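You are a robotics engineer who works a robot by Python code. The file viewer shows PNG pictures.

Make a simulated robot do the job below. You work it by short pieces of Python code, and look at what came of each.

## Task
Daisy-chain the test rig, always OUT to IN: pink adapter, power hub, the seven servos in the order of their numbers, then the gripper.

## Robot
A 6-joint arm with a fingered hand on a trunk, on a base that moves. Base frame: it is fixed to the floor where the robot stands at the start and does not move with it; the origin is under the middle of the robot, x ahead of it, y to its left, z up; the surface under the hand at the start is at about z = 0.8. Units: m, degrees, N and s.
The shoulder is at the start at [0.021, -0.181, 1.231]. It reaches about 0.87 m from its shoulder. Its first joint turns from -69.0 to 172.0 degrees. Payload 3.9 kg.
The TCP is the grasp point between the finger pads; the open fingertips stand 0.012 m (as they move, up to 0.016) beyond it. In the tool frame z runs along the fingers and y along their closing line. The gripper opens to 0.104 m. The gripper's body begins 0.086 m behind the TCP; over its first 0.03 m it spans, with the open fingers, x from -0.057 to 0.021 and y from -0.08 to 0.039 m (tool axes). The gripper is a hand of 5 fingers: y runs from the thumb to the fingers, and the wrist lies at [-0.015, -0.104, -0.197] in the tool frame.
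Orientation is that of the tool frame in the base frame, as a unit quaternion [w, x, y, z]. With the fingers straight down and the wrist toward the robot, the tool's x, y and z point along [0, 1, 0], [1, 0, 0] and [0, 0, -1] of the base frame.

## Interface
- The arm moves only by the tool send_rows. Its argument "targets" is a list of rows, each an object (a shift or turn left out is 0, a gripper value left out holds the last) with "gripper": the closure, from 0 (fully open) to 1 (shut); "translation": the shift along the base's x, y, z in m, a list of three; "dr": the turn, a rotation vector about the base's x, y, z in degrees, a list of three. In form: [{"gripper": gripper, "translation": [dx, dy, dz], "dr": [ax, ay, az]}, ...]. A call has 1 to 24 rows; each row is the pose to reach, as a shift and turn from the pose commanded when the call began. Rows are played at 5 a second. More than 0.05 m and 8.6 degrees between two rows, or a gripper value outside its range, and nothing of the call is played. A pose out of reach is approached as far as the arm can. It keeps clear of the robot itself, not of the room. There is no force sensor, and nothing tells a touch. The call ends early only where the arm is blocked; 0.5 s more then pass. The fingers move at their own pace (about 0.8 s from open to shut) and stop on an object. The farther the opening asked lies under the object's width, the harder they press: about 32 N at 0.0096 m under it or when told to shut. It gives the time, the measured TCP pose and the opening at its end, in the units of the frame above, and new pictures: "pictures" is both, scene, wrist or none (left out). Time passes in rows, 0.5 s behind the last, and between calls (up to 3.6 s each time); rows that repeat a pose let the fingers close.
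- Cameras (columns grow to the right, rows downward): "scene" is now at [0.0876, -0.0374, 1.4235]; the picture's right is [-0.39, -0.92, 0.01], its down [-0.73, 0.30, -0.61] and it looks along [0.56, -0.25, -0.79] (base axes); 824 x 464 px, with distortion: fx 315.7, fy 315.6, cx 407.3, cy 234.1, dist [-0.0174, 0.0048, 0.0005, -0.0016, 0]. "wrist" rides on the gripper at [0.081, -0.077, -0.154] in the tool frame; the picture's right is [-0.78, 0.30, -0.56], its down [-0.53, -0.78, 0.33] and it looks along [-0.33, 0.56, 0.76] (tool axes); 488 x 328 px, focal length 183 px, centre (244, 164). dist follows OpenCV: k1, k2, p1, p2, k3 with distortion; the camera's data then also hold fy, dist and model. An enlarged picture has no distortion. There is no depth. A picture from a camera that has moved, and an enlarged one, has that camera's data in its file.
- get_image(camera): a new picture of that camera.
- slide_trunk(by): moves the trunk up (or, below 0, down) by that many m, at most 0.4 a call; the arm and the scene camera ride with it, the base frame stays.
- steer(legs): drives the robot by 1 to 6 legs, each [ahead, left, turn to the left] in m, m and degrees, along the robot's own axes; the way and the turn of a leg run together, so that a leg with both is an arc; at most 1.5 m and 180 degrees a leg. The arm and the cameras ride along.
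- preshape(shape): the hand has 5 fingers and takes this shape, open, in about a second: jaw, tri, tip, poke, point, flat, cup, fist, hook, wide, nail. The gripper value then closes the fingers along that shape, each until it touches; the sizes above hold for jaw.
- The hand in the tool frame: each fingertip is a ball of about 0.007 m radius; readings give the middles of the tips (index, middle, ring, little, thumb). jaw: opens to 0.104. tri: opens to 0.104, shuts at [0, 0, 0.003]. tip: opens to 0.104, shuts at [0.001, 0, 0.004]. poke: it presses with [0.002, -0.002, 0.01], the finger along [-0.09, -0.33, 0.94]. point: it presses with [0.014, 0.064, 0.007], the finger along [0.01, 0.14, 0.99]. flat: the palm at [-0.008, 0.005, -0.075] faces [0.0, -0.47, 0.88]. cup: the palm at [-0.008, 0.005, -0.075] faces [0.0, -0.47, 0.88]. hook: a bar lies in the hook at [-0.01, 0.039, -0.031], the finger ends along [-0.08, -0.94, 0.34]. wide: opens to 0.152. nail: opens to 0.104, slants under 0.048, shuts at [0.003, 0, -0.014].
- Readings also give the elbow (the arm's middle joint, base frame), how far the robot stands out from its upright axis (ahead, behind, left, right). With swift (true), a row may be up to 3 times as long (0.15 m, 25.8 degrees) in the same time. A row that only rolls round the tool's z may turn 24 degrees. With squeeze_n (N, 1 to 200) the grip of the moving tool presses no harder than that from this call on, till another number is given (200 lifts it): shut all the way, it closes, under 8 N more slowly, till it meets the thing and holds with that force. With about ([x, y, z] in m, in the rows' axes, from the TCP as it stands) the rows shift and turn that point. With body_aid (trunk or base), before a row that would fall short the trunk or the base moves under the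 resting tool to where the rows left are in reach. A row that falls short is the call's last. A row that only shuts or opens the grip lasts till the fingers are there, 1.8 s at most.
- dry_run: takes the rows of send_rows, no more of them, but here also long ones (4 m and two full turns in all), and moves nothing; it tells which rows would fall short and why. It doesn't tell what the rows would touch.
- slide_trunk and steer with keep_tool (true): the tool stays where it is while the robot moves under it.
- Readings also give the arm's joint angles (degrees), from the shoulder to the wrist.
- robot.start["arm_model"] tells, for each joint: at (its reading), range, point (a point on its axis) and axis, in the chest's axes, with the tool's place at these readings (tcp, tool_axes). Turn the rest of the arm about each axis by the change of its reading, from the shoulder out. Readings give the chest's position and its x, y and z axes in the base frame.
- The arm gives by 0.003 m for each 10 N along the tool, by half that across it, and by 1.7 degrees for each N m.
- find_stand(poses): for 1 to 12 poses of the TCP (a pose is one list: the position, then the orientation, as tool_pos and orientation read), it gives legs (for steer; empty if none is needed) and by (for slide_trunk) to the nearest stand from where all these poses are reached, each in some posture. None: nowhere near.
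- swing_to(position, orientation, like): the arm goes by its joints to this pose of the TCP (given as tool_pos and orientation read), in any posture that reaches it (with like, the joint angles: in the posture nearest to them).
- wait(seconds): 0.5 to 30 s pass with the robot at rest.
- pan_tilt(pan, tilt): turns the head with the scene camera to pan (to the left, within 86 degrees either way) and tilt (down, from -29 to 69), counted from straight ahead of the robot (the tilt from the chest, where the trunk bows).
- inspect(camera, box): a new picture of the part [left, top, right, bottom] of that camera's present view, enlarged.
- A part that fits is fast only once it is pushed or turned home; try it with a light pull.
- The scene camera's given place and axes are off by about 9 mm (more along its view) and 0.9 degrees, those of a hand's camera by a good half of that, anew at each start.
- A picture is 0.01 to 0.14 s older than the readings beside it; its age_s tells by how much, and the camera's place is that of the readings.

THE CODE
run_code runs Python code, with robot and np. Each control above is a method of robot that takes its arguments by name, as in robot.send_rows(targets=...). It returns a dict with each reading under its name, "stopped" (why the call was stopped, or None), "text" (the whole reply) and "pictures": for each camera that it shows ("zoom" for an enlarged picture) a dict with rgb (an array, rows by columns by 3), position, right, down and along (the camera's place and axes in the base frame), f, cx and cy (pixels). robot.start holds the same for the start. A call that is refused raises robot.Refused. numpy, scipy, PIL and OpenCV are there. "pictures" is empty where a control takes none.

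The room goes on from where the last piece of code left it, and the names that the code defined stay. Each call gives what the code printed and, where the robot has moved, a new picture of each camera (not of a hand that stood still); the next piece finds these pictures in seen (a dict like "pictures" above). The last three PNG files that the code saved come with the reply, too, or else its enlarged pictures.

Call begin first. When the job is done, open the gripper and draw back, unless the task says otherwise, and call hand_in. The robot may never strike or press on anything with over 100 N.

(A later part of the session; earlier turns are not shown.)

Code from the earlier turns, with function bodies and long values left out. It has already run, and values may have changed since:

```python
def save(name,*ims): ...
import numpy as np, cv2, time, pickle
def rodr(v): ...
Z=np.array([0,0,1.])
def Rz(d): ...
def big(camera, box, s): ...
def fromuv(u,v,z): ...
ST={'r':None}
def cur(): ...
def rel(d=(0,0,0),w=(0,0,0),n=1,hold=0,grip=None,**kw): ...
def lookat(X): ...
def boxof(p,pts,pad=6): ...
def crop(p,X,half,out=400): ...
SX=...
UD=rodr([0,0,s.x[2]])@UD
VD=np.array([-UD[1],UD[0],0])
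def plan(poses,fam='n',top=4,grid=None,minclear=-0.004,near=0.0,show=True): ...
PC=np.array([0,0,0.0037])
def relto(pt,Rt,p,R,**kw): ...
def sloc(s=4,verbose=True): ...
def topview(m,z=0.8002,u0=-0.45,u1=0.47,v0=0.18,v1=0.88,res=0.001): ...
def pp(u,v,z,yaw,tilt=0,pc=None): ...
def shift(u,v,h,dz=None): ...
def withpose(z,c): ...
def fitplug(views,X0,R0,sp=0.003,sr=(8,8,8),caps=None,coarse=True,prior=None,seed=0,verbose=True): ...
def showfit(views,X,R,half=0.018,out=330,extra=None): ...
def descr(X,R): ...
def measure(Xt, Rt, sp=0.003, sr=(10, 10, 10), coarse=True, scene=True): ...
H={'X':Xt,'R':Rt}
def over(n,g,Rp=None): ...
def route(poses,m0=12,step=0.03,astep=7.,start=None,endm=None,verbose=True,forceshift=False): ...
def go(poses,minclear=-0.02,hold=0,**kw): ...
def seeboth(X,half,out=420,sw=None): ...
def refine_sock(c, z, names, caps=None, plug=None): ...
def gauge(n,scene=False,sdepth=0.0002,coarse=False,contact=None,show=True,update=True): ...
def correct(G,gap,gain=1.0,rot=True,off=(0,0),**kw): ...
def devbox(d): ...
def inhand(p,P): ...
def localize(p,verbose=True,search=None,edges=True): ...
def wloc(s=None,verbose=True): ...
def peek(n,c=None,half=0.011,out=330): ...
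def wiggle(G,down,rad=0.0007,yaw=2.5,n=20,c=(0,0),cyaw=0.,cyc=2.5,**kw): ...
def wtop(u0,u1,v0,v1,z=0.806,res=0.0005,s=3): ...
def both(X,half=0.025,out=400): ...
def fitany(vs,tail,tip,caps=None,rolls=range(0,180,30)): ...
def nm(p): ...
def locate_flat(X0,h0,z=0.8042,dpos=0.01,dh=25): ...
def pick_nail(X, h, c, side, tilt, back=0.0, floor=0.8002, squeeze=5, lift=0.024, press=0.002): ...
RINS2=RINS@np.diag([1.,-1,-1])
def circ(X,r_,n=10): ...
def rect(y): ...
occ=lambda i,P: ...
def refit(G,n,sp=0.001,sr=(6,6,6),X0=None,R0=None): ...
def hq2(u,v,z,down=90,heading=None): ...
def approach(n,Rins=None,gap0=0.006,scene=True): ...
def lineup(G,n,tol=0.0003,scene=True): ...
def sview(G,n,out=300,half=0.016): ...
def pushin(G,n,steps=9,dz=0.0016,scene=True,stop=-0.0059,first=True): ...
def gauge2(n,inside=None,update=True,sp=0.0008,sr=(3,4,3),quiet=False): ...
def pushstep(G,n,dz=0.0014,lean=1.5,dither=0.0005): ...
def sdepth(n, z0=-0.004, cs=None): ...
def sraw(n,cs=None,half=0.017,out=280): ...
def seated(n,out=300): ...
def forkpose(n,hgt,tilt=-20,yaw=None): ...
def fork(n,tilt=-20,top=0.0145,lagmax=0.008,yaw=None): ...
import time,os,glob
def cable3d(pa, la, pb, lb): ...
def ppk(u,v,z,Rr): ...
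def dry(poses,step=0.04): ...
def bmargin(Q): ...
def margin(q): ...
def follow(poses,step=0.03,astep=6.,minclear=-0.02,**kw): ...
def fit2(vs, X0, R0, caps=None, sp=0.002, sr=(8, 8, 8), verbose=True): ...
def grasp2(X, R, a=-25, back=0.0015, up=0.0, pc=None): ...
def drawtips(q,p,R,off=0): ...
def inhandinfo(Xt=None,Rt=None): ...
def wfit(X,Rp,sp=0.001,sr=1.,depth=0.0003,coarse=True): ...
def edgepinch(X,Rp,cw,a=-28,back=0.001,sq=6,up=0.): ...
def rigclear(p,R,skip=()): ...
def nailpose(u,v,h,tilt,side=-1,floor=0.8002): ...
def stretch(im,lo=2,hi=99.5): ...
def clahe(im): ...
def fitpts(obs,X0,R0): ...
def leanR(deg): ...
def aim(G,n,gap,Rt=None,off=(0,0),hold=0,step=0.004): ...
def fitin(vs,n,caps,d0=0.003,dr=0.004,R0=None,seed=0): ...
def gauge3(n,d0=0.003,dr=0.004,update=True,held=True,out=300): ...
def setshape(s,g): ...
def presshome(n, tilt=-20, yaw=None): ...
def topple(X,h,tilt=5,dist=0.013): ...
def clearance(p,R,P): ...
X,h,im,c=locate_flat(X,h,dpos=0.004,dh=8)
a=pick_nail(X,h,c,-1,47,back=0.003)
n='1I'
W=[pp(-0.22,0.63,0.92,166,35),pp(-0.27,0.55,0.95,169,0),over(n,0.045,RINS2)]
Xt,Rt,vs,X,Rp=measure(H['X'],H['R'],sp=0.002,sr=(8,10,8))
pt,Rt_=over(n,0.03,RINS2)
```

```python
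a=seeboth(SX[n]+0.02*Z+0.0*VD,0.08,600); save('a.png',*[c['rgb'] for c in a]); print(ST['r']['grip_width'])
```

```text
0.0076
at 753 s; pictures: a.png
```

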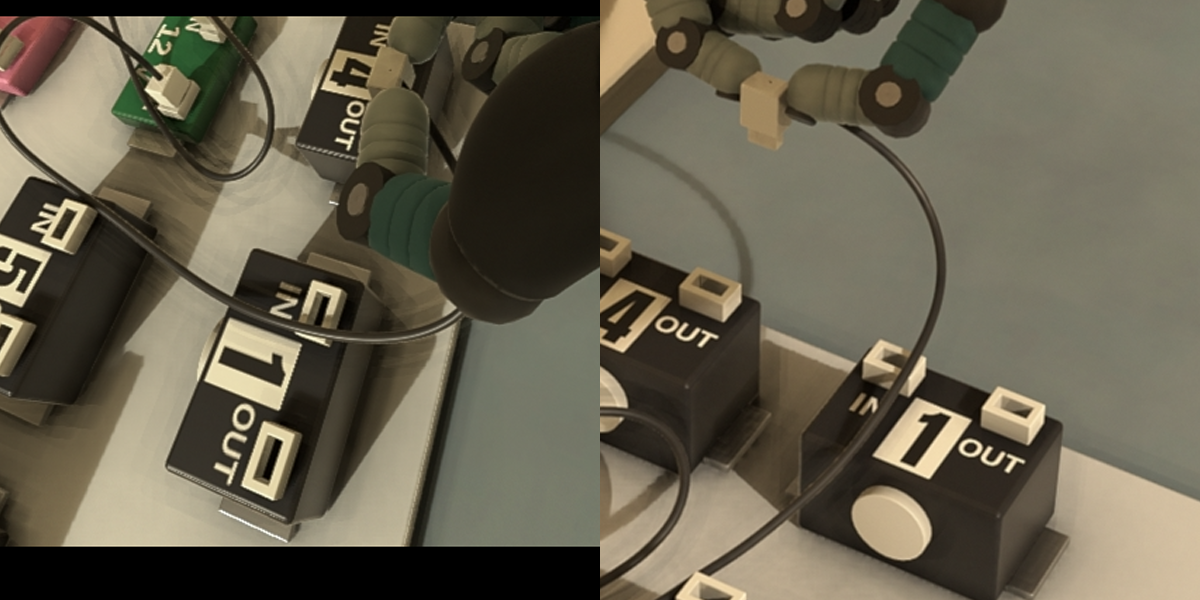

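```python
follow([pp(-0.30,0.545,0.95,169,-22),pp(-0.31,0.55,0.985,169,-15)],step=0.02,hold=1)
a=seeboth(SX[n]+0.03*Z-0.03*VD,0.11,400)
follow([pp(-0.30,0.535,0.905,169,-25)],step=0.02,hold=1)
b=seeboth(SX[n]+0.02*Z-0.03*VD,0.11,400); save('a.png',*[c['rgb'] for c in a+b])
```

```text
at 757 s; pictures: scene, wrist, a.png
```

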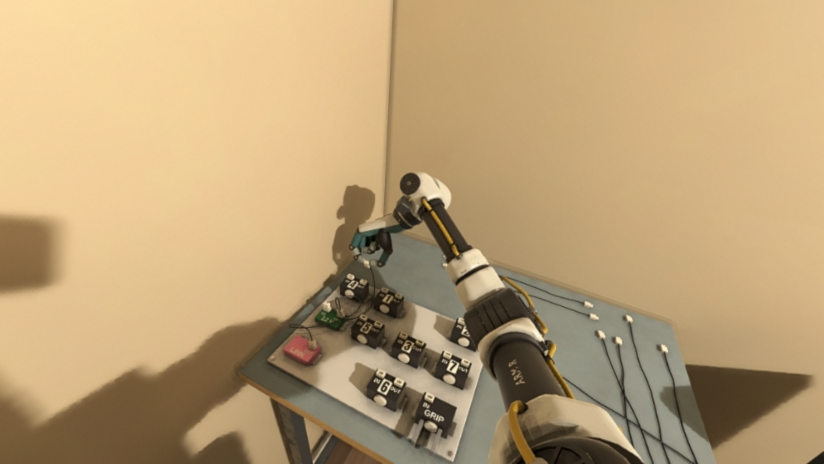

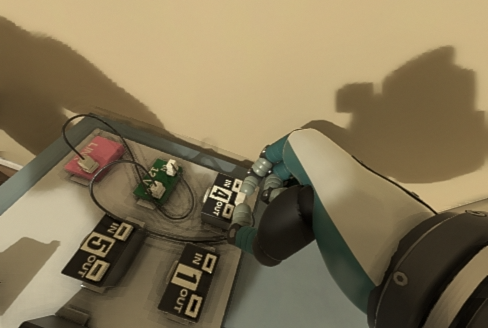

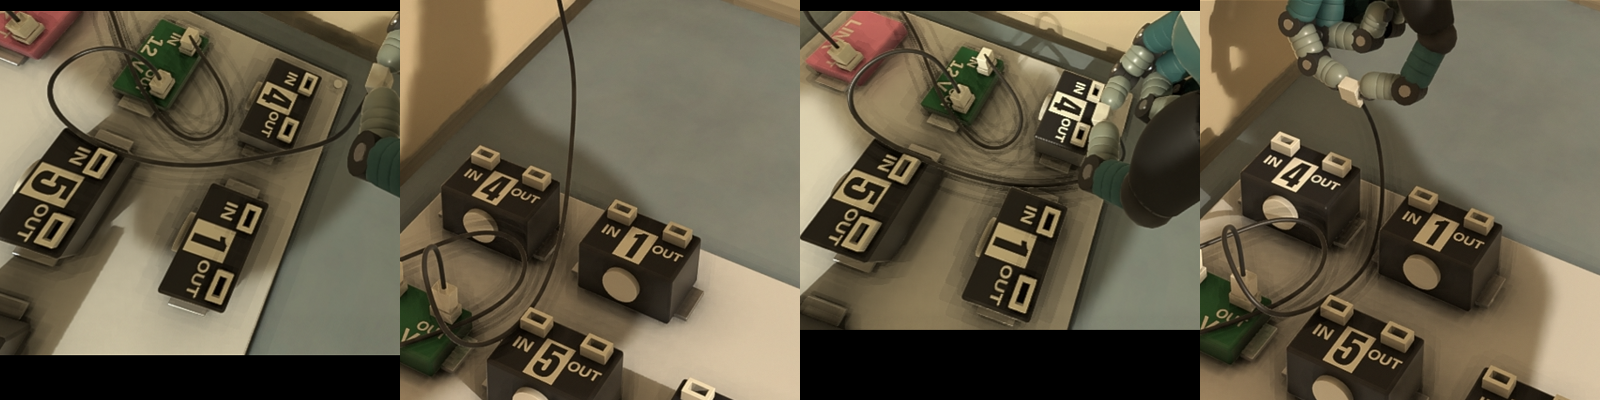

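```python
pt,Rt_=over(n,0.014,RINS2)
follow([pp(-0.275,0.53,0.888,169,-35),(pt,Rt_)],step=0.012,hold=2,minclear=-0.005)
G=gauge2(n,sp=0.0015,sr=(6,8,6)); inhandinfo(); save('a.png',G['im'],clahe(sview(G,n,330,0.03)))
```

```text
1I nose [-2.99  1.39 15.92] rot [0.5 0.4 0.5] loc [39, 27] q 0.78 w 0.0076
in tool [ 3.5 -2.7 -7.3] a -45.9 yaw 1.1 roll -0.1 | tips in plug frame [-4.5  9.8  4. ] [ -5.  -12.9   5.6] w 0.0076
at 759 s; pictures: scene, wrist, a.png
```

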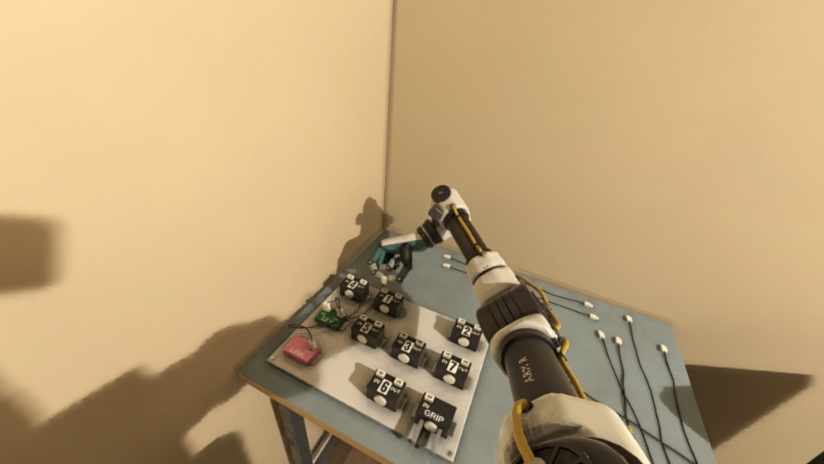

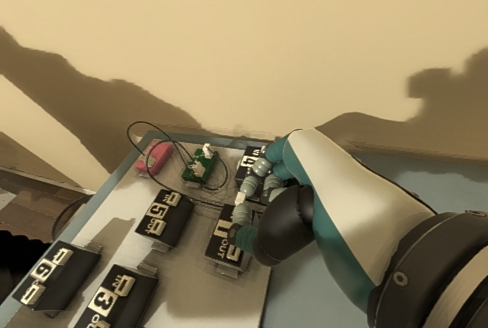

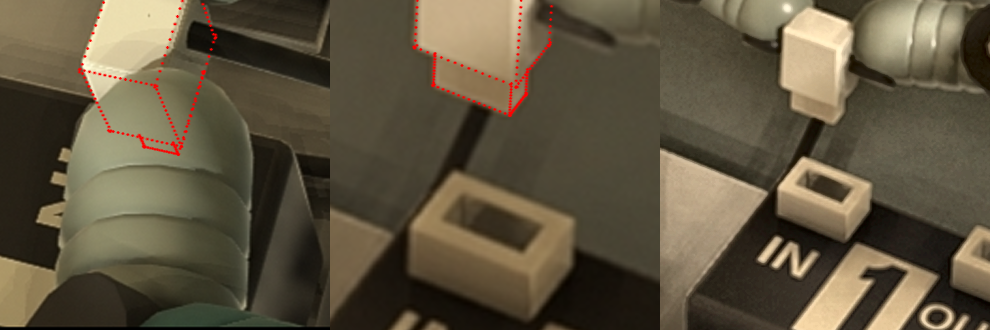

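```python
src='''
def leanR(deg): return rodr(np.radians(deg)*UD)@RINS2
def aim(G,n,gap,Rt=None,off=(0,0),hold=0,step=0.004):
    tip=G['tip']; d=SX[n]+gap*Z+off[0]*UD+off[1]*VD-tip; dR=np.eye(3) if Rt is None else Rt@G['Rp'].T
    return relto(tip+d+dR@(G['p']-tip),dR@G['R'],G['p'],G['R'],step=step,hold=hold)
def align(G,n,lean=1.5):
    if G['e'][2]>0.004: aim(G,n,0.002,leanR(lean),hold=1,step=0.008); G=gauge2(n)
    for k in range(5):
        assert G['q']>0.5,'poor fit'
        bad=np.abs(G['w']-[lean,0,0]).max()>2
        aim(G,n,0.0013 if bad else 0.0008,leanR(lean) if bad else None); G=gauge2(n)
        if np.abs(G['e'][:2]).max()<0.00028 and G['e'][2]>-0.0002: break
    return G
def enter(G,n,goal=0.0042,lagmax=0.0036,steps=5,lean=2.):
    ims=[sview(G,n,260)]; assert np.abs(G['e'][:2]).max()<0.00045
    dz=G['e'][2]+0.0014; z0=G['p'][2]; rel(-G['e'][0]*UD-G['e'][1]*VD-dz*Z,n=2); G=gauge2(n,inside=False); H['lag']=dz-(z0-G['p'][2]); print('   lag %.1f'%(H['lag']*1000)); ims.append(sview(G,n,260)); d=-G['e'][2]; G['d']=d
    for k in range(steps):
        w=np.radians(G['w']-[lean,0,0]); z0=G['p'][2]; dz=0.0015
        rel(np.clip(0.008*w[0],-0.0006,0.0006)*VD-dz*Z,n=2)
        G=gauge3(n,d0=max(G['d'],0)+0.001,dr=0.003) if G['d']>0.0006 else gauge2(n,inside=False); G['d']=-G['e'][2]
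        H['lag']+=dz-(z0-G['p'][2]); print('   lag %.1f'%(H['lag']*1000)); ims.append(sview(G,n,260))
        if G['d']<0.0006: print('AT RIM'); break
        if G['d']>goal or H['lag']>lagmax or np.abs(G['w']).max()>7: break
    G['seq']=np.concatenate([clahe(i) for i in ims[-6:]],1); return G
'''
open('lib27.py','w').write(src); exec(src)
G=align(G,n); G=enter(G,n); inhandinfo(); save('a.png',G['seq']); save('b.png',G['im'])
```

```text
1I nose [0.03 0.45 0.56] rot [ 5.4 -0.   0.2] loc [7, 27] q 0.77 w 0.0076
1I nose [0.05 0.37 0.9 ] rot [ 0.2 -0.9 -1.3] loc [7, 27] q 0.77 w 0.0076
1I nose [ 0.21 -0.12  1.11] rot [ 0.3 -1.4 -0.9] loc [7, 27] q 0.78 w 0.0076
1I nose [ 0.04  0.23 -0.42] rot [ 0.9 -1.3 -1.5] loc [7, 26] q 0.80 w 0.0079
   lag 0.5
1I nose [-0.39  0.5  -1.13] rot [ 2.1 -1.1 -2.1] loc [7, 26] q 0.78 w 0.0064
   lag 1.0
1I depth 1.0 rot [ 0.1 -2.6 -1.5] q 0.82 w 0.0064 pinch [ 1.3  4.9 16.1]
   lag 2.5
1I depth 2.0 rot [-0.3 -2.6 -1. ] q 0.79 w 0.0065 pinch [ 1.6  4.9 14.6]
   lag 2.5
1I depth 2.6 rot [-1.2 -3.3 -0.8] q 0.80 w 0.0066 pinch [ 1.4  5.  13.5]
   lag 2.9
1I depth 3.7 rot [ 0.5 -2.7 -1. ] q 0.83 w 0.0068 pinch [ 1.6  4.4 10.9]
   lag 1.8
in tool [ 6.2 -1.2 -9.6] a -48.6 yaw -1.5 roll -1.0 | tips in plug frame [-1.9  9.1  3.6] [ -1.  -13.6   5.8] w 0.0068
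at 765 s; pictures: scene, wrist, a.png, b.png
```

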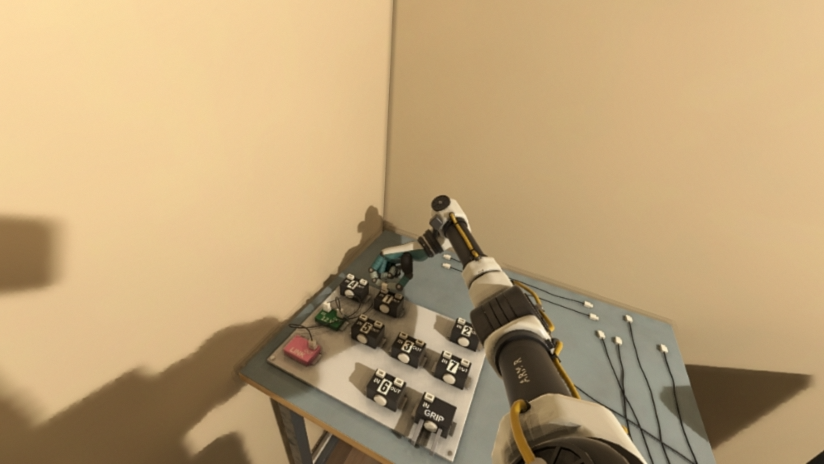

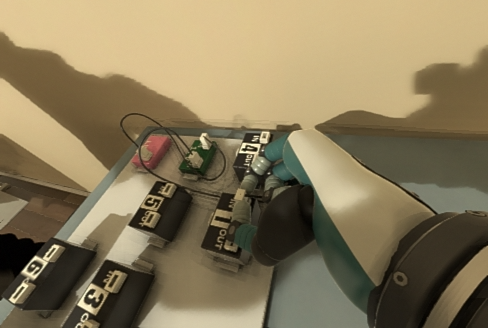

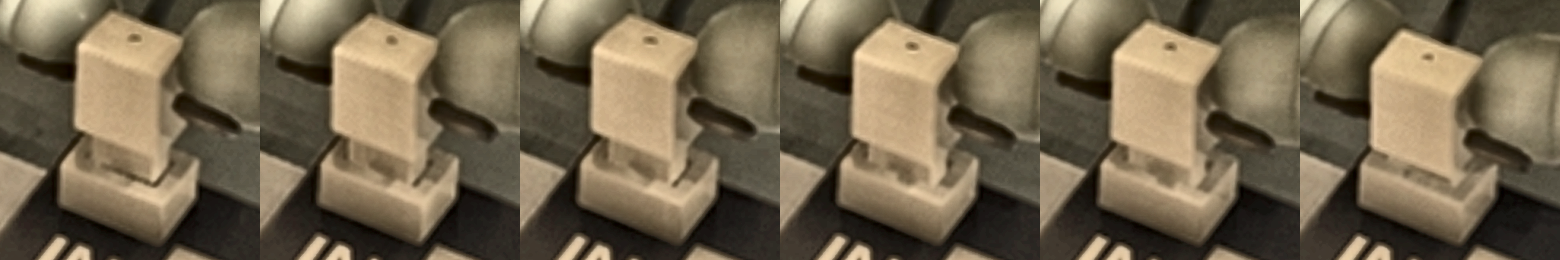

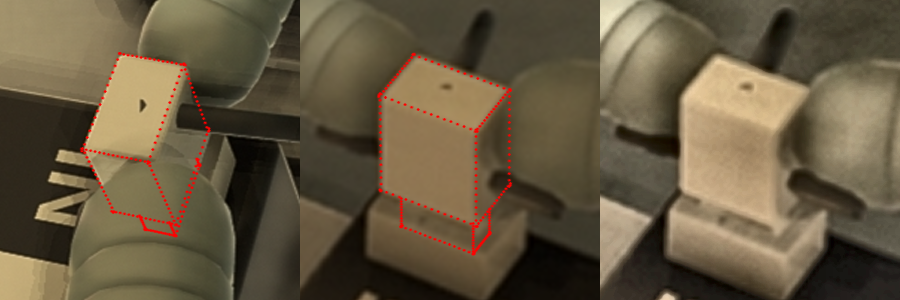

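```python
def letgo(g=0.8):
    rel(max(H['lag']-0.0003,0)*Z,n=2); r=rel(grip=g,hold=3); rel(0.03*Z+0.012*VD,n=5,hold=0)
letgo(0.8); G=gauge3(n,d0=0.0037,held=False); a=G['im']
if G['d']>0.002 and G['q']>0.5:
    pt,Rt=forkpose(n,0.055,-20); follow([(pt+0.014*VD,Rt)]); save('b.png',presshome(n))
save('a.png',a)
```

```text
1I depth 3.8 rot [ 3.4 -3.8  0. ] q 0.80 w 0.0210 pinch [-2.4 17.4 38.5]
fork [-0.9 -0.6 18.6] 0.003
    [ 0.8  1.1 17. ] lag 4.5 0.004
    [ 0.5  3.  14. ] lag 4.5 0.004
    [ 1.4  3.1 13.8] lag 7.3 0.0037
1I depth 6.0 rot [ 3.3  0.4 -2.8] q 0.57 w 0.0224 pinch [ 1.3 26.2 53.5]
at 781 s; pictures: scene, wrist, b.png, a.png
```

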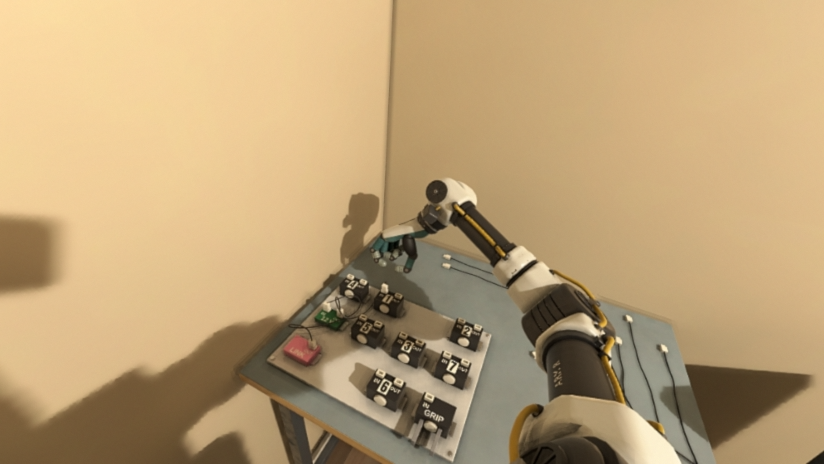

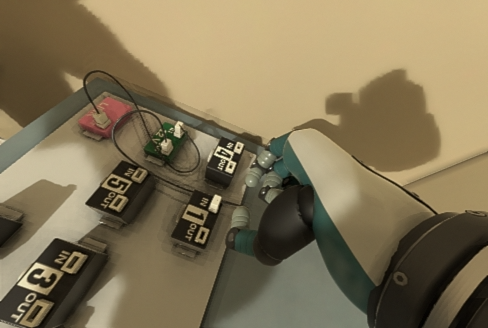

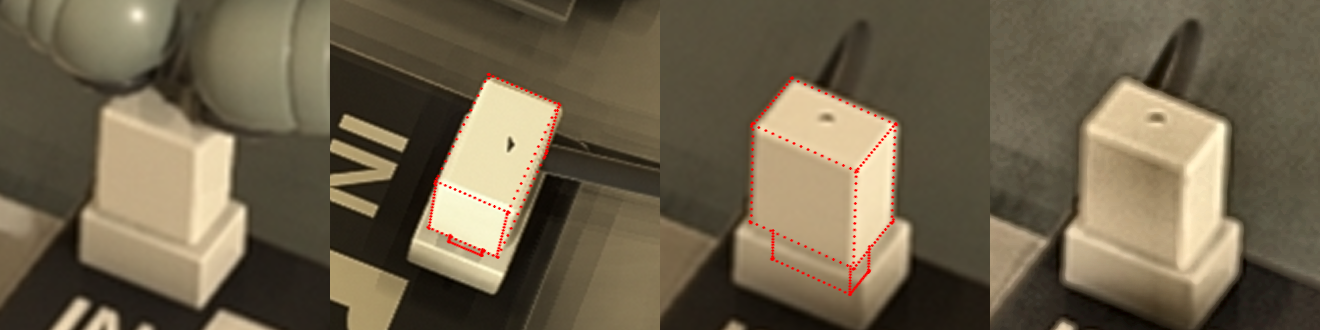

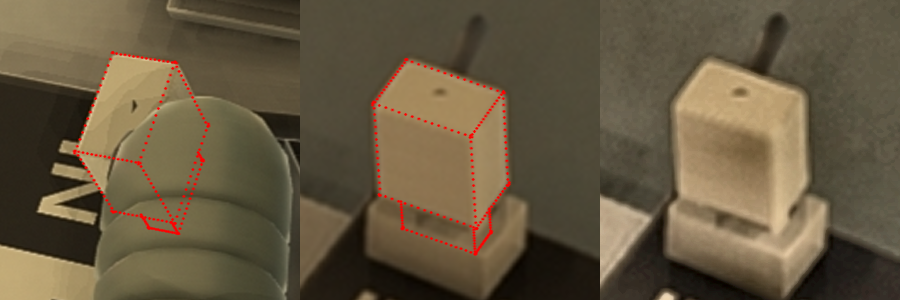

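```python
def bestm(poses,fam='n'):
    o=plan(poses,fam=fam,top=1,show=False,minclear=-0.01); return (o[0][0],o[0][1]) if o else None
for yaw in (-41,-11,15,40,200,230,259):
    print(yaw,'flat',[bestm([pp(0.33,0.32,0.808,yaw,0)],f) for f in 'np'])
for yaw in (-11,15,40):
    print(yaw,'front edge',[bestm([pp(u,0.215,0.792,yaw,37,PC)],f) for f in 'np' for u in (0.33,0.1)])
```

```text
-41 flat [(25, (0.32, -0.16, 60.0, 0.01)), (29, (0.28, -0.24, 70.0, 0.1))]
-11 flat [(21, (0.24, -0.28, 20.0, 0.1)), (29, (0.28, -0.28, 60.0, 0.01))]
15 flat [(34, (0.0, -0.04, 10.0, 0.1)), (30, (0.32, -0.28, 60.0, 0.01))]
40 flat [(39, (0.24, -0.28, 30.0, 0.1)), (19, (0.32, -0.16, 60.0, 0.01))]
200 flat [(50, (0.32, -0.24, 50.0, 0.1)), (48, (0.32, -0.12, 40.0, 0.1))]
230 flat [(41, (0.32, -0.24, 60.0, 0.1)), (41, (0.32, -0.12, 50.0, 0.1))]
259 flat [(37, (0.32, -0.16, 60.0, 0.1)), (34, (0.32, -0.12, 60.0, 0.1))]
-11 front edge [(23, (0.28, -0.28, 50.0, -0.08)), (20, (0.28, -0.28, 100.0, 0.1)), (23, (0.24, -0.24, 70.0, 0.1)), (27, (0.2, -0.08, 70.0, -0.08))]
15 front edge [(20, (0.28, -0.28, 50.0, -0.08)), (20, (0.24, -0.28, 100.0, 0.1)), (21, (0.32, -0.28, 80.0, 0.1)), (23, (0.24, -0.28, 100.0, 0.1))]
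40 front edge [(22, (0.0, -0.04, 20.0, 0.1)), (21, (0.28, -0.24, 80.0, -0.08)), (20, (0.32, -0.28, 80.0, 0.1)), (24, (0.24, -0.28, 100.0, 0.1))]
at 781 s; pictures: none, as the robot has not moved
```

```python
print(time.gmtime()[3:6])
go([pp(-0.2,0.55,0.98,169,-5),pp(0.15,0.55,0.98,169,15)],m0=15,hold=2)
lookat(fromuv(0.15,0.45,0.8))
m,tv=wtop(-0.02,0.48,0.22,0.82,res=0.0007,s=3); save('a.png',tv)
```

```text
(3, 48, 18)
route [('move', 0, 1, 99), ('shift', (0.0, -0.04, 30.0, 0.1)), ('move', 1, 7, 23), ('shift', (0.0, -0.04, 20.0, 0.1)), ('move', 7, 15, 29)] end q [-1, 62, 0, 101, 84, -60, -59] (0.089, 'index-1I')
stand (0.002, -0.038, 30.0) 0.099 tool moved mm [-1.5 -1.3 -0.1] J [49.0, 9.6, 0.0, 46.5, 44.4, -85.1, -50.5]
stand (0.007, -0.038, 19.9) 0.1 tool moved mm [ 1.2 -1.2  0.1] J [33.3, 12.9, 0.0, 84.6, 42.9, -95.5, -51.6]
at 799 s; pictures: scene, wrist, a.png
```

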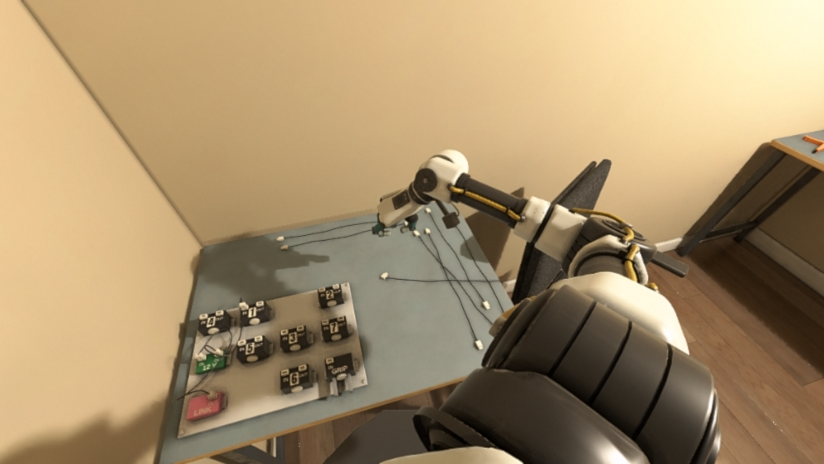

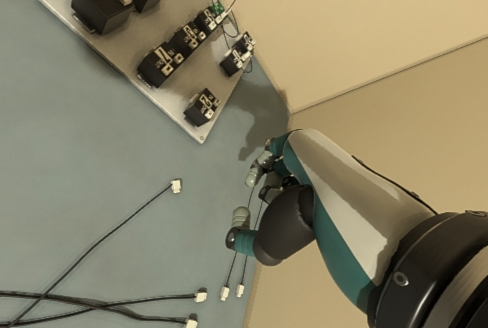

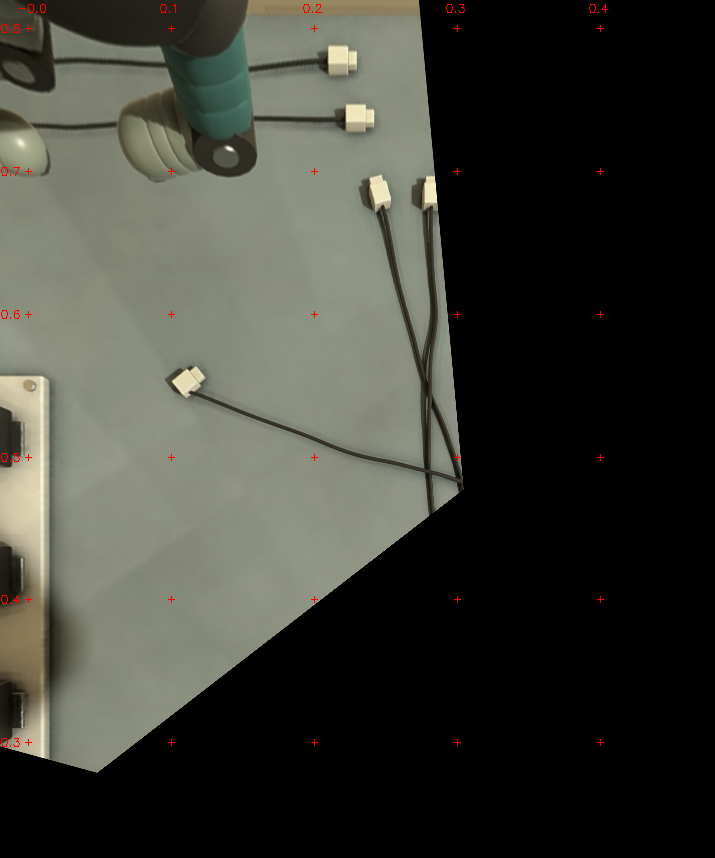

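```python
X=fromuv(0.111,0.553,0.8042); h=-65
go([pp(0.111,0.553,0.865,115,5)],tail=[pp(0.111,0.553,0.808,115,5),pp(0.02,0.62,0.82,115,5)],m0=15,hold=2)
X,h,im,c=locate_flat(X,h); a=pick_nail(X,h,c,-1,5)
b=seeboth(fromuv(0.42,0.44,0.79),0.06,300)[1]['rgb']
save('a.png',im,a,b)
```

```text
route [('move', 0, 8, 36)] end q [23, 13, 0, 65, 16, -51, -14] (0.024, 'thumb-table')
plug [110.1 552.5 804.2] heading -61.9 {'n': 92, 'vis': 96, 'inl': 76, 'med': 0.39}
down: read-target [ 1.1  2.4 -0.4]
width [0.0099] 0.0086 [0.0041, 0.0096, -0.0138] [0.0016, -0.0124, -0.0167]
at 806 s; pictures: scene, wrist, a.png
```

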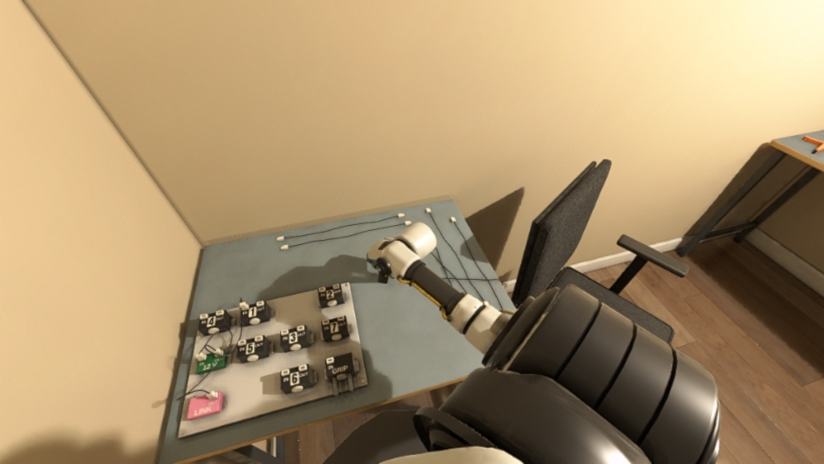

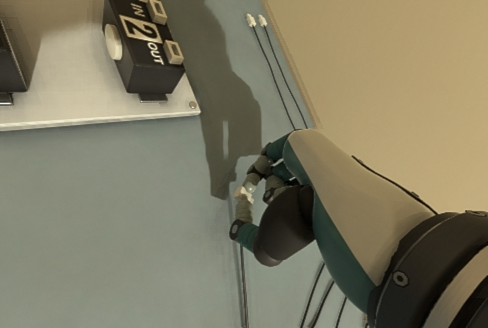

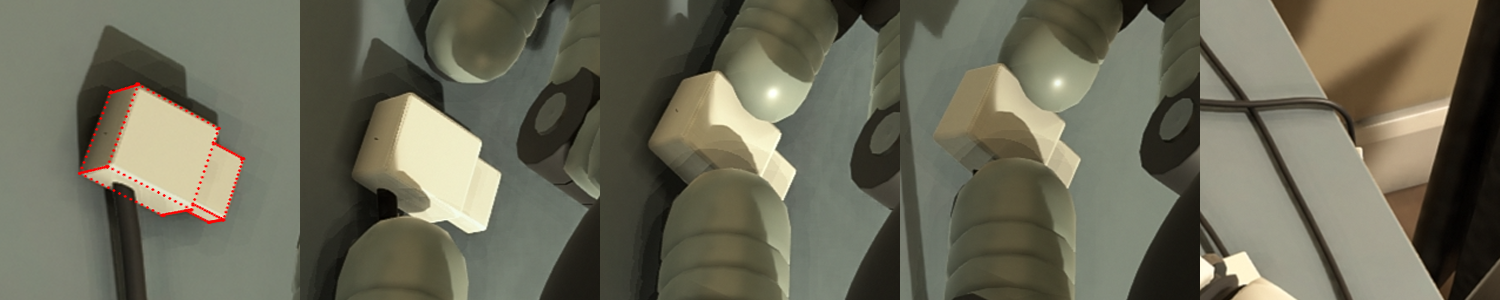

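```python
follow([pp(0.08,0.57,0.87,118,5),pp(0.015,0.62,0.87,118,5)],step=0.012,hold=2,minclear=-0.01)
print(ST['r']['grip_width']); b=seeboth(fromuv(0.38,0.45,0.80),0.1,600)[1]['rgb']; save('a.png',b)
```

```text
0.0086
at 809 s; pictures: scene, wrist, a.png
```

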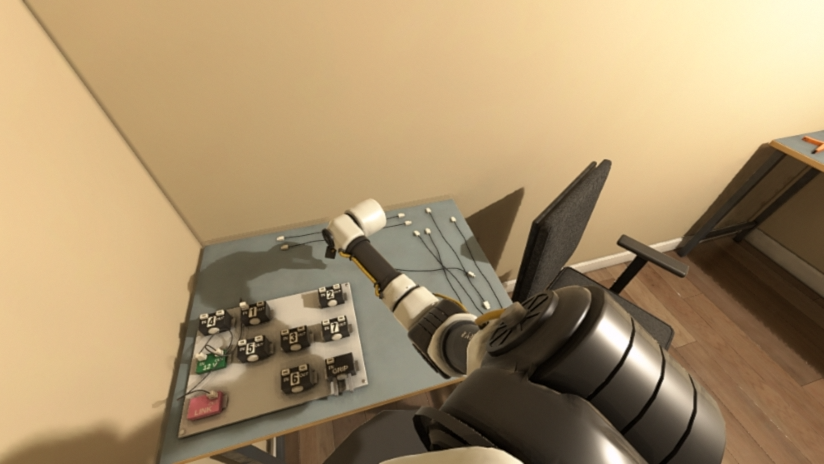

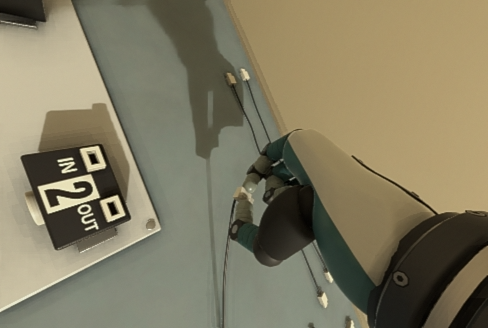

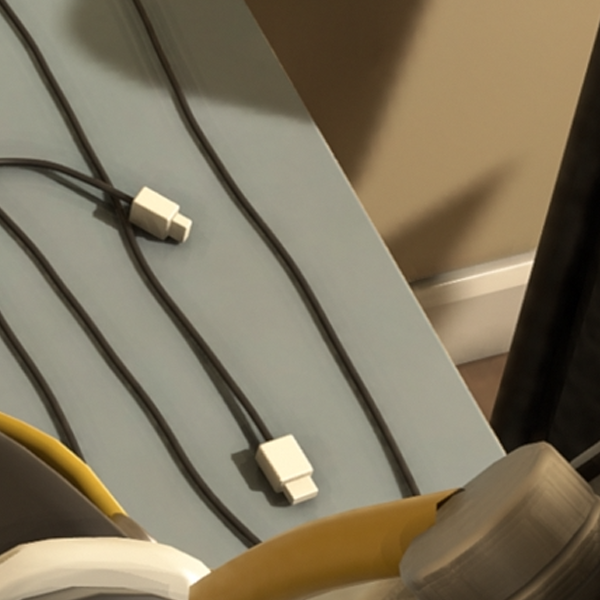

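```python
W=[pp(0.1,0.57,1.03,118,5),pp(0.24,0.5,1.17,118,5),pp(0.32,0.44,1.24,118,5),pp(0.44,0.285,1.24,118,5)]
go(W,m0=12,hold=6); print(ST['r']['grip_width'])
lookat(fromuv(0.3,0.3,0.9)); a=seeboth(fromuv(0.44,0.285,0.86),0.12,500); save('a.png',*[c['rgb'] for c in a])
```

```text
NO ROUTE beyond 23 of 26 uv [0.3917 0.3539 1.2258] [('move', 0, np.int64(9), 13), ('shift', (0.24, -0.24, 30.0, 0.1)), ('move', np.int64(9), np.int64(19), 17), ('shift', (0.24, -0.28, 20.0, 0.1))]
Traceback (most recent call last):
  File "code181", line 2, in <module>
    go(W,m0=12,hold=6); print(ST['r']['grip_width'])
    ~~^^^^^^^^^^^^^^^^
AssertionError: no route
at 809 s; pictures: none, as the robot has not moved
```

```python
for yaw,t in [(118,30),(118,50),(140,30),(160,30),(100,45),(160,50)]:
    print(yaw,t,bestm([pp(0.44,0.285,1.22,yaw,t),pp(0.44,0.285,1.13,yaw,t)]))
```

```text
118 30 (13, (0.28, -0.28, 10.0, 0.1))
118 50 (13, (0.24, -0.28, 0.0, 0.1))
140 30 (20, (0.0, -0.04, -30.0, 0.1))
160 30 (23, (0.2, -0.24, 0.0, 0.1))
100 45 (11, (0.28, -0.28, 10.0, 0.1))
160 50 (24, (0.0, -0.04, -30.0, 0.1))
at 809 s; pictures: none, as the robot has not moved
```

```python
go([pp(-0.03,0.63,0.92,125,5),pp(-0.1,0.64,0.93,135,5)],m0=12,hold=1)
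go([pp(-0.09,0.65,0.83,135,5),pp(-0.09,0.65,0.8095,135,5)],m0=12,hold=1,minclear=-0.01); rel(grip=0.76,hold=3); rel(0.05*Z,n=3)
go([pp(0.0,0.6,0.93,120,5),pp(0.2,0.53,0.90,80,5)],m0=15,hold=2)
m,tv=wtop(0.1,0.42,0.36,0.66,res=0.0005,s=3); save('a.png',tv)
```

```text
route [('move', 0, 6, 29)] end q [39, 6, 0, 62, 19, -67, -31] (0.084, 'thumb-2O')
route [('shift', (0.0, -0.04, 30.0, 0.1)), ('move', 0, 5, 40)] end q [34, 18, 0, 45, 32, -47, -37] (0.025, 'thumb-table')
stand (-0.002, -0.039, 29.9) 0.1 tool moved mm [ 1.1 -2.2 -1. ] J [28.5, 21.1, 0.0, 75.6, 28.1, -68.8, -22.5]
route [('shift', (0.0, -0.04, 20.0, 0.1)), ('move', 0, 13, 36)] end q [-12, 39, 0, 106, 10, -65, 45] (0.086, 'thumb-2O')
stand (0.0, -0.043, 20.4) 0.1 tool moved mm [-0.2  1.6  0.9] J [42.4, 8.2, 0.0, 44.3, 23.8, -53.7, -38.8]
at 824 s; pictures: scene, wrist, a.png
```

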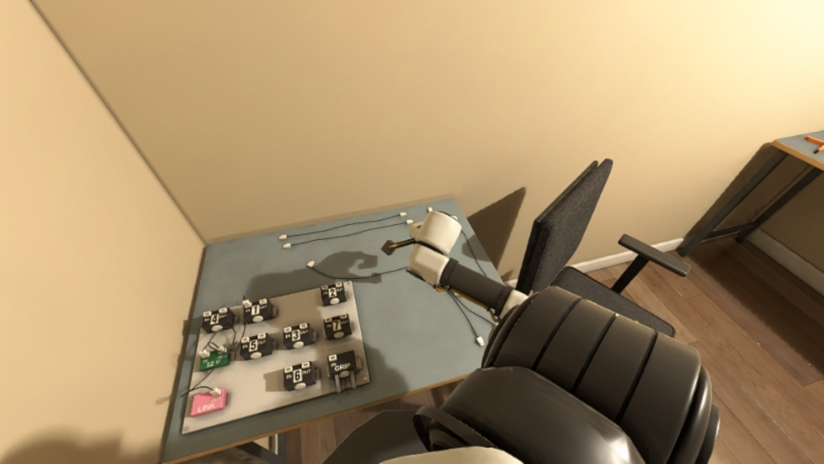

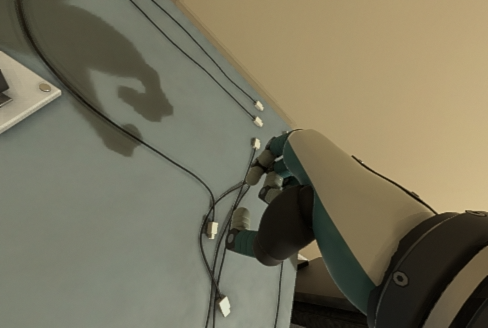

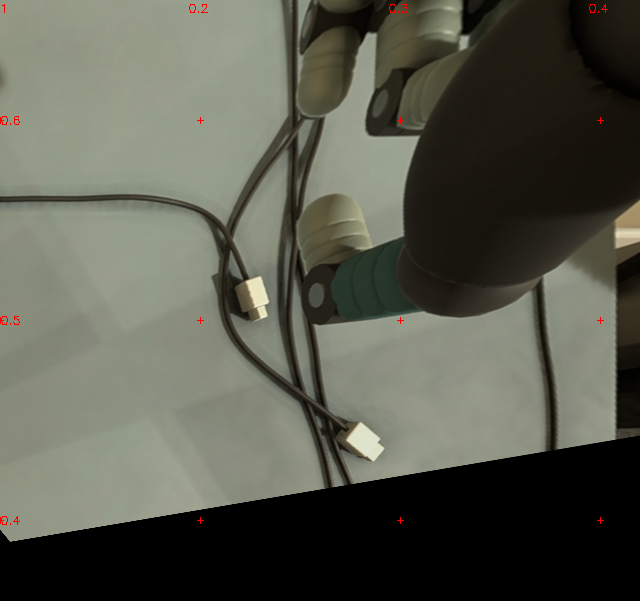

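```python
go([pp(0.19,0.62,0.93,110,0)],m0=12,hold=2)
a=seeboth(fromuv(0.225,0.53,0.805),0.05,600); m,tv=wtop(0.1,0.42,0.26,0.80,res=0.0008,s=3); save('a.png',a[0]['rgb'],tv)
```

```text
route [('move', 0, 5, 51)] end q [6, 47, 0, 87, 49, -57, -3] (0.122, 'thumb-table')
at 826 s; pictures: scene, wrist, a.png
```

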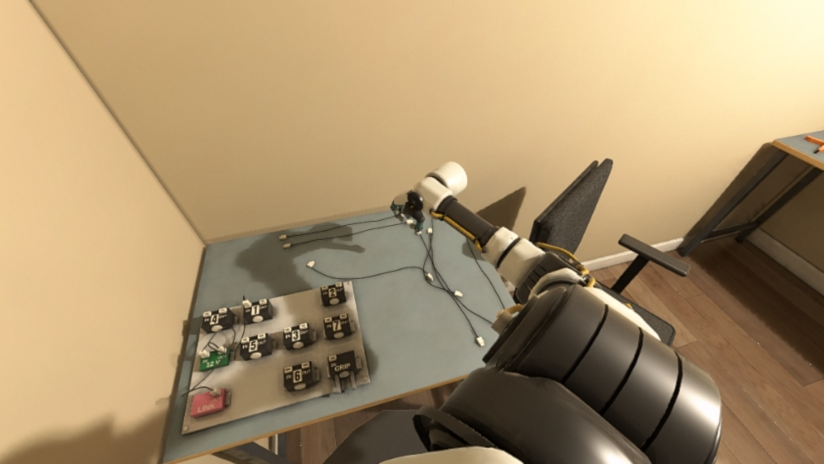

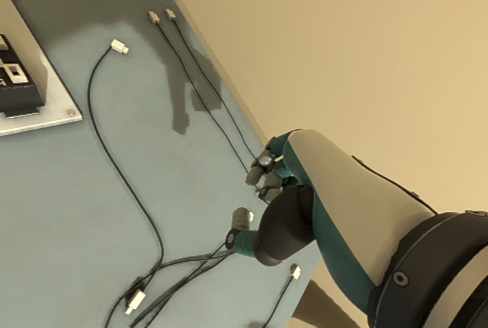

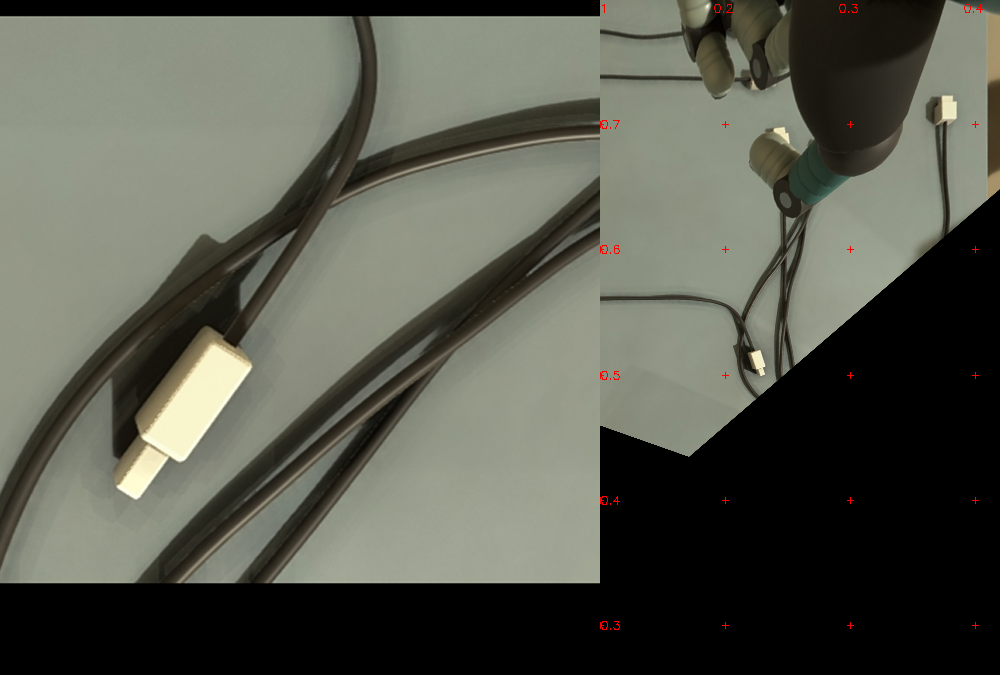

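```python
go([pp(0.21,0.53,0.92,150,0),pp(0.226,0.512,0.87,185,3)],tail=[pp(0.226,0.512,0.81,190,3)],m0=15,hold=2)
X=fromuv(0.226,0.511,0.806); vs,cr,cw=both(X,0.02,300)
X,Rp,info=fitplug(vs[:1],X,Rz(190)@rodr([np.pi/2,0,0]),sp=(0.003,0.0002,0.003),sr=(4,12,4)); print(descr(X,Rp)); save('a.png',showfit(vs,X,Rp,0.02,300))
```

```text
route [('move', 0, 12, 27)] end q [18, 42, 0, 53, 77, -87, -109] (0.026, 'thumb-table')
loc [(24, 0.11), (27, 0.08)]
fit {'n': 101, 'vis': 104, 'inl': 79, 'med': 0.22} shift [-1.19  0.09  0.32] [ 2.2 -3.5 -1.8] sd [0.09 0.21 0.07 0.24 0.19 0.35]
plug uv [225.3 512.  806.1] heading -173.4 pitchdown 1.9 roll 87.1
at 829 s; pictures: scene, wrist, a.png
```

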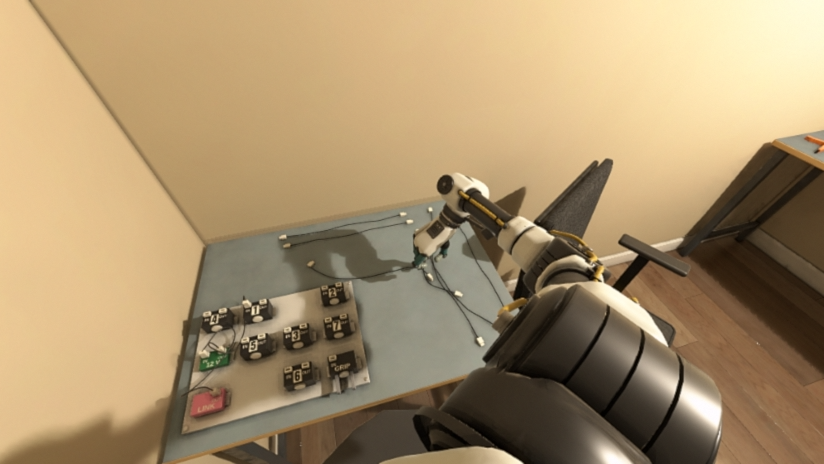

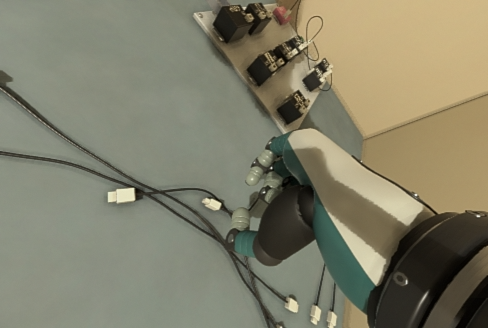

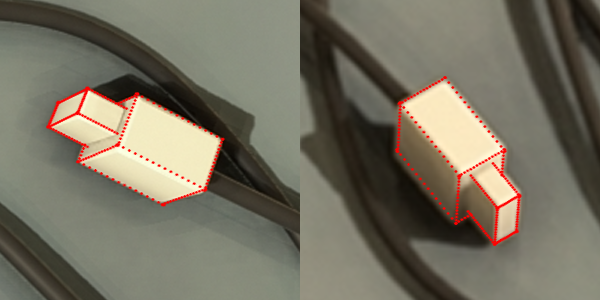

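```python
a=pick_nail(X,186.6,cw,+1,3,floor=0.8002+0.005,press=0.0,lift=0.04); save('a.png',a,seeboth(X+0.02*Z,0.07,300)[1]['rgb'])
```

```text
down: read-target [-0.6 -0.4  0.1]
width [0.0028] 0.0028 [0.0041, 0.0057, -0.0136] [0.0017, -0.0133, -0.0148]
at 834 s; pictures: scene, wrist, a.png
```

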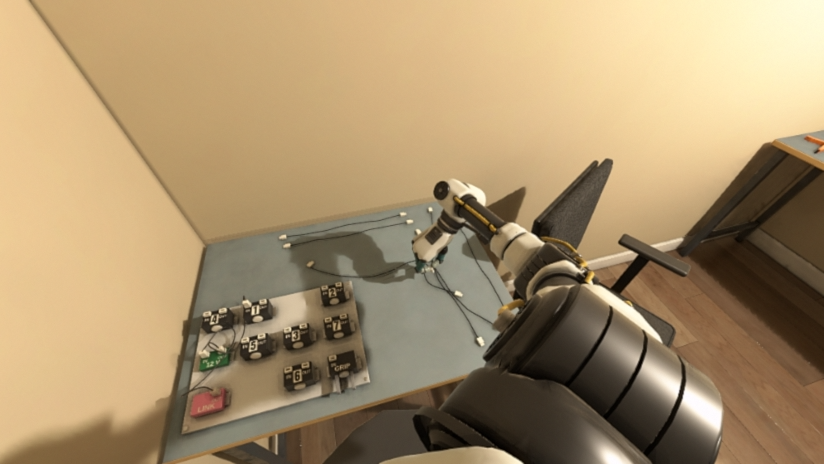

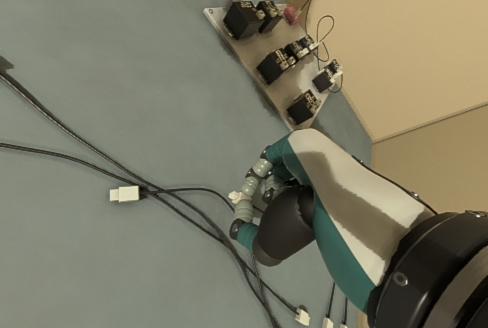

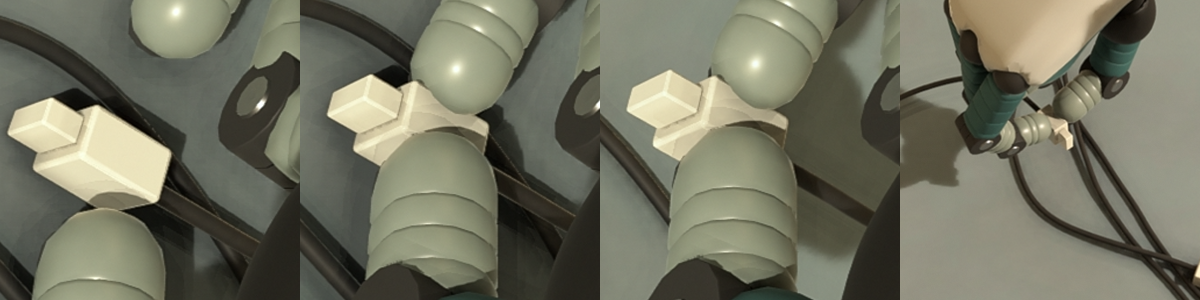

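```python
W=[pp(0.32,0.52,0.95,186,3),pp(0.30,0.36,0.94,186,3),pp(0.17,0.25,0.90,180,3),pp(0.3,0.235,0.90,186,3),pp(0.458,0.235,0.87,186,3)]
go(W,tail=[pp(0.458,0.235,0.815,186,3)],m0=12,hold=2); print(ST['r']['grip_width'])
lookat(fromuv(0.25,0.35,0.8)); cs=sloc(); m=withpose(big('scene',boxof(cs,[fromuv(u,v,0.8) for u in (0,0.5) for v in (0.18,0.8)],3) if False else [200,100,700,464],2.5),cs)
save('a.png',topview(m,0.803,0.0,0.52,0.18,0.8,0.0008),seeboth(fromuv(0.43,0.27,0.84),0.1,500)[0]['rgb'])
```

```text
route [('move', 0, 6, 26), ('shift', (0.12, -0.12, 10.0, 0.1)), ('move', 6, 28, 15)] end q [-27, 62, 0, 91, 104, -64, -106] (0.038, 'index-table')
stand (0.117, -0.122, 9.8) 0.1 tool moved mm [-0.6 -0.6  0.1] J [42.9, 30.7, 0.0, 54.5, 60.0, -104.3, -96.3]
0.0025
loc scene {'n': 27, 'ne': 0, 'med': 0.08, 'd': array([-2.7, -3.3, -1.7]), 'rot': 0.24}
at 848 s; pictures: scene, wrist, a.png
```

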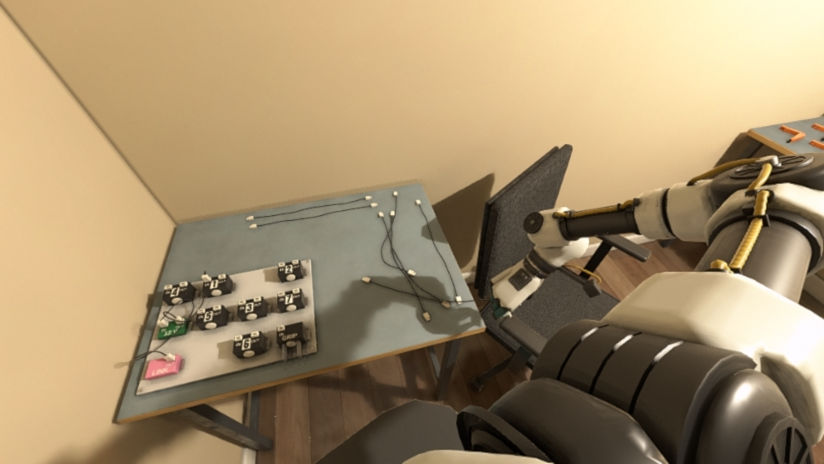

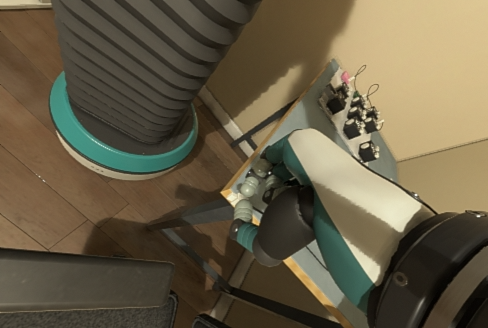

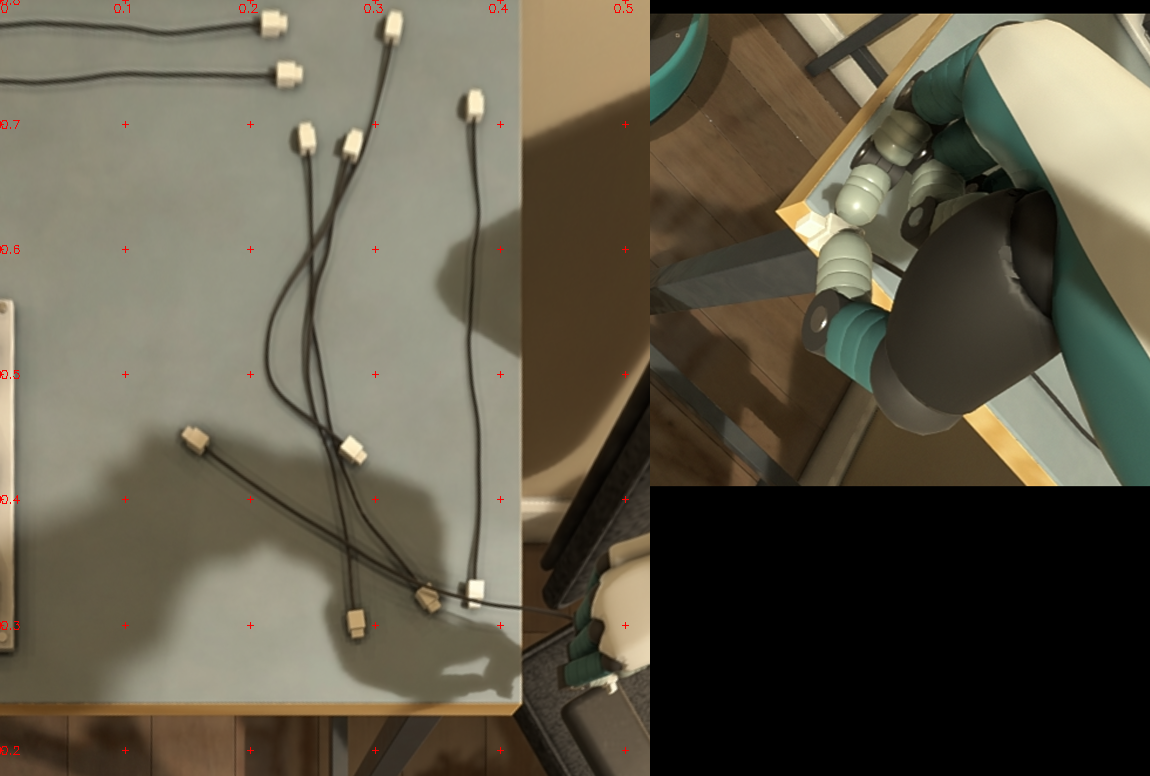

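```python
follow([pp(0.441,0.238,0.835,192,3),pp(0.441,0.238,0.812,192,3)],step=0.012,hold=1,minclear=-0.01)
rel(grip=0.76,hold=4); rel(0.06*Z,n=4,hold=3)
a=seeboth(fromuv(0.43,0.27,0.79),0.06,500); save('a.png',*[c['rgb'] for c in a])
```

```text
at 853 s; pictures: scene, wrist, a.png
```

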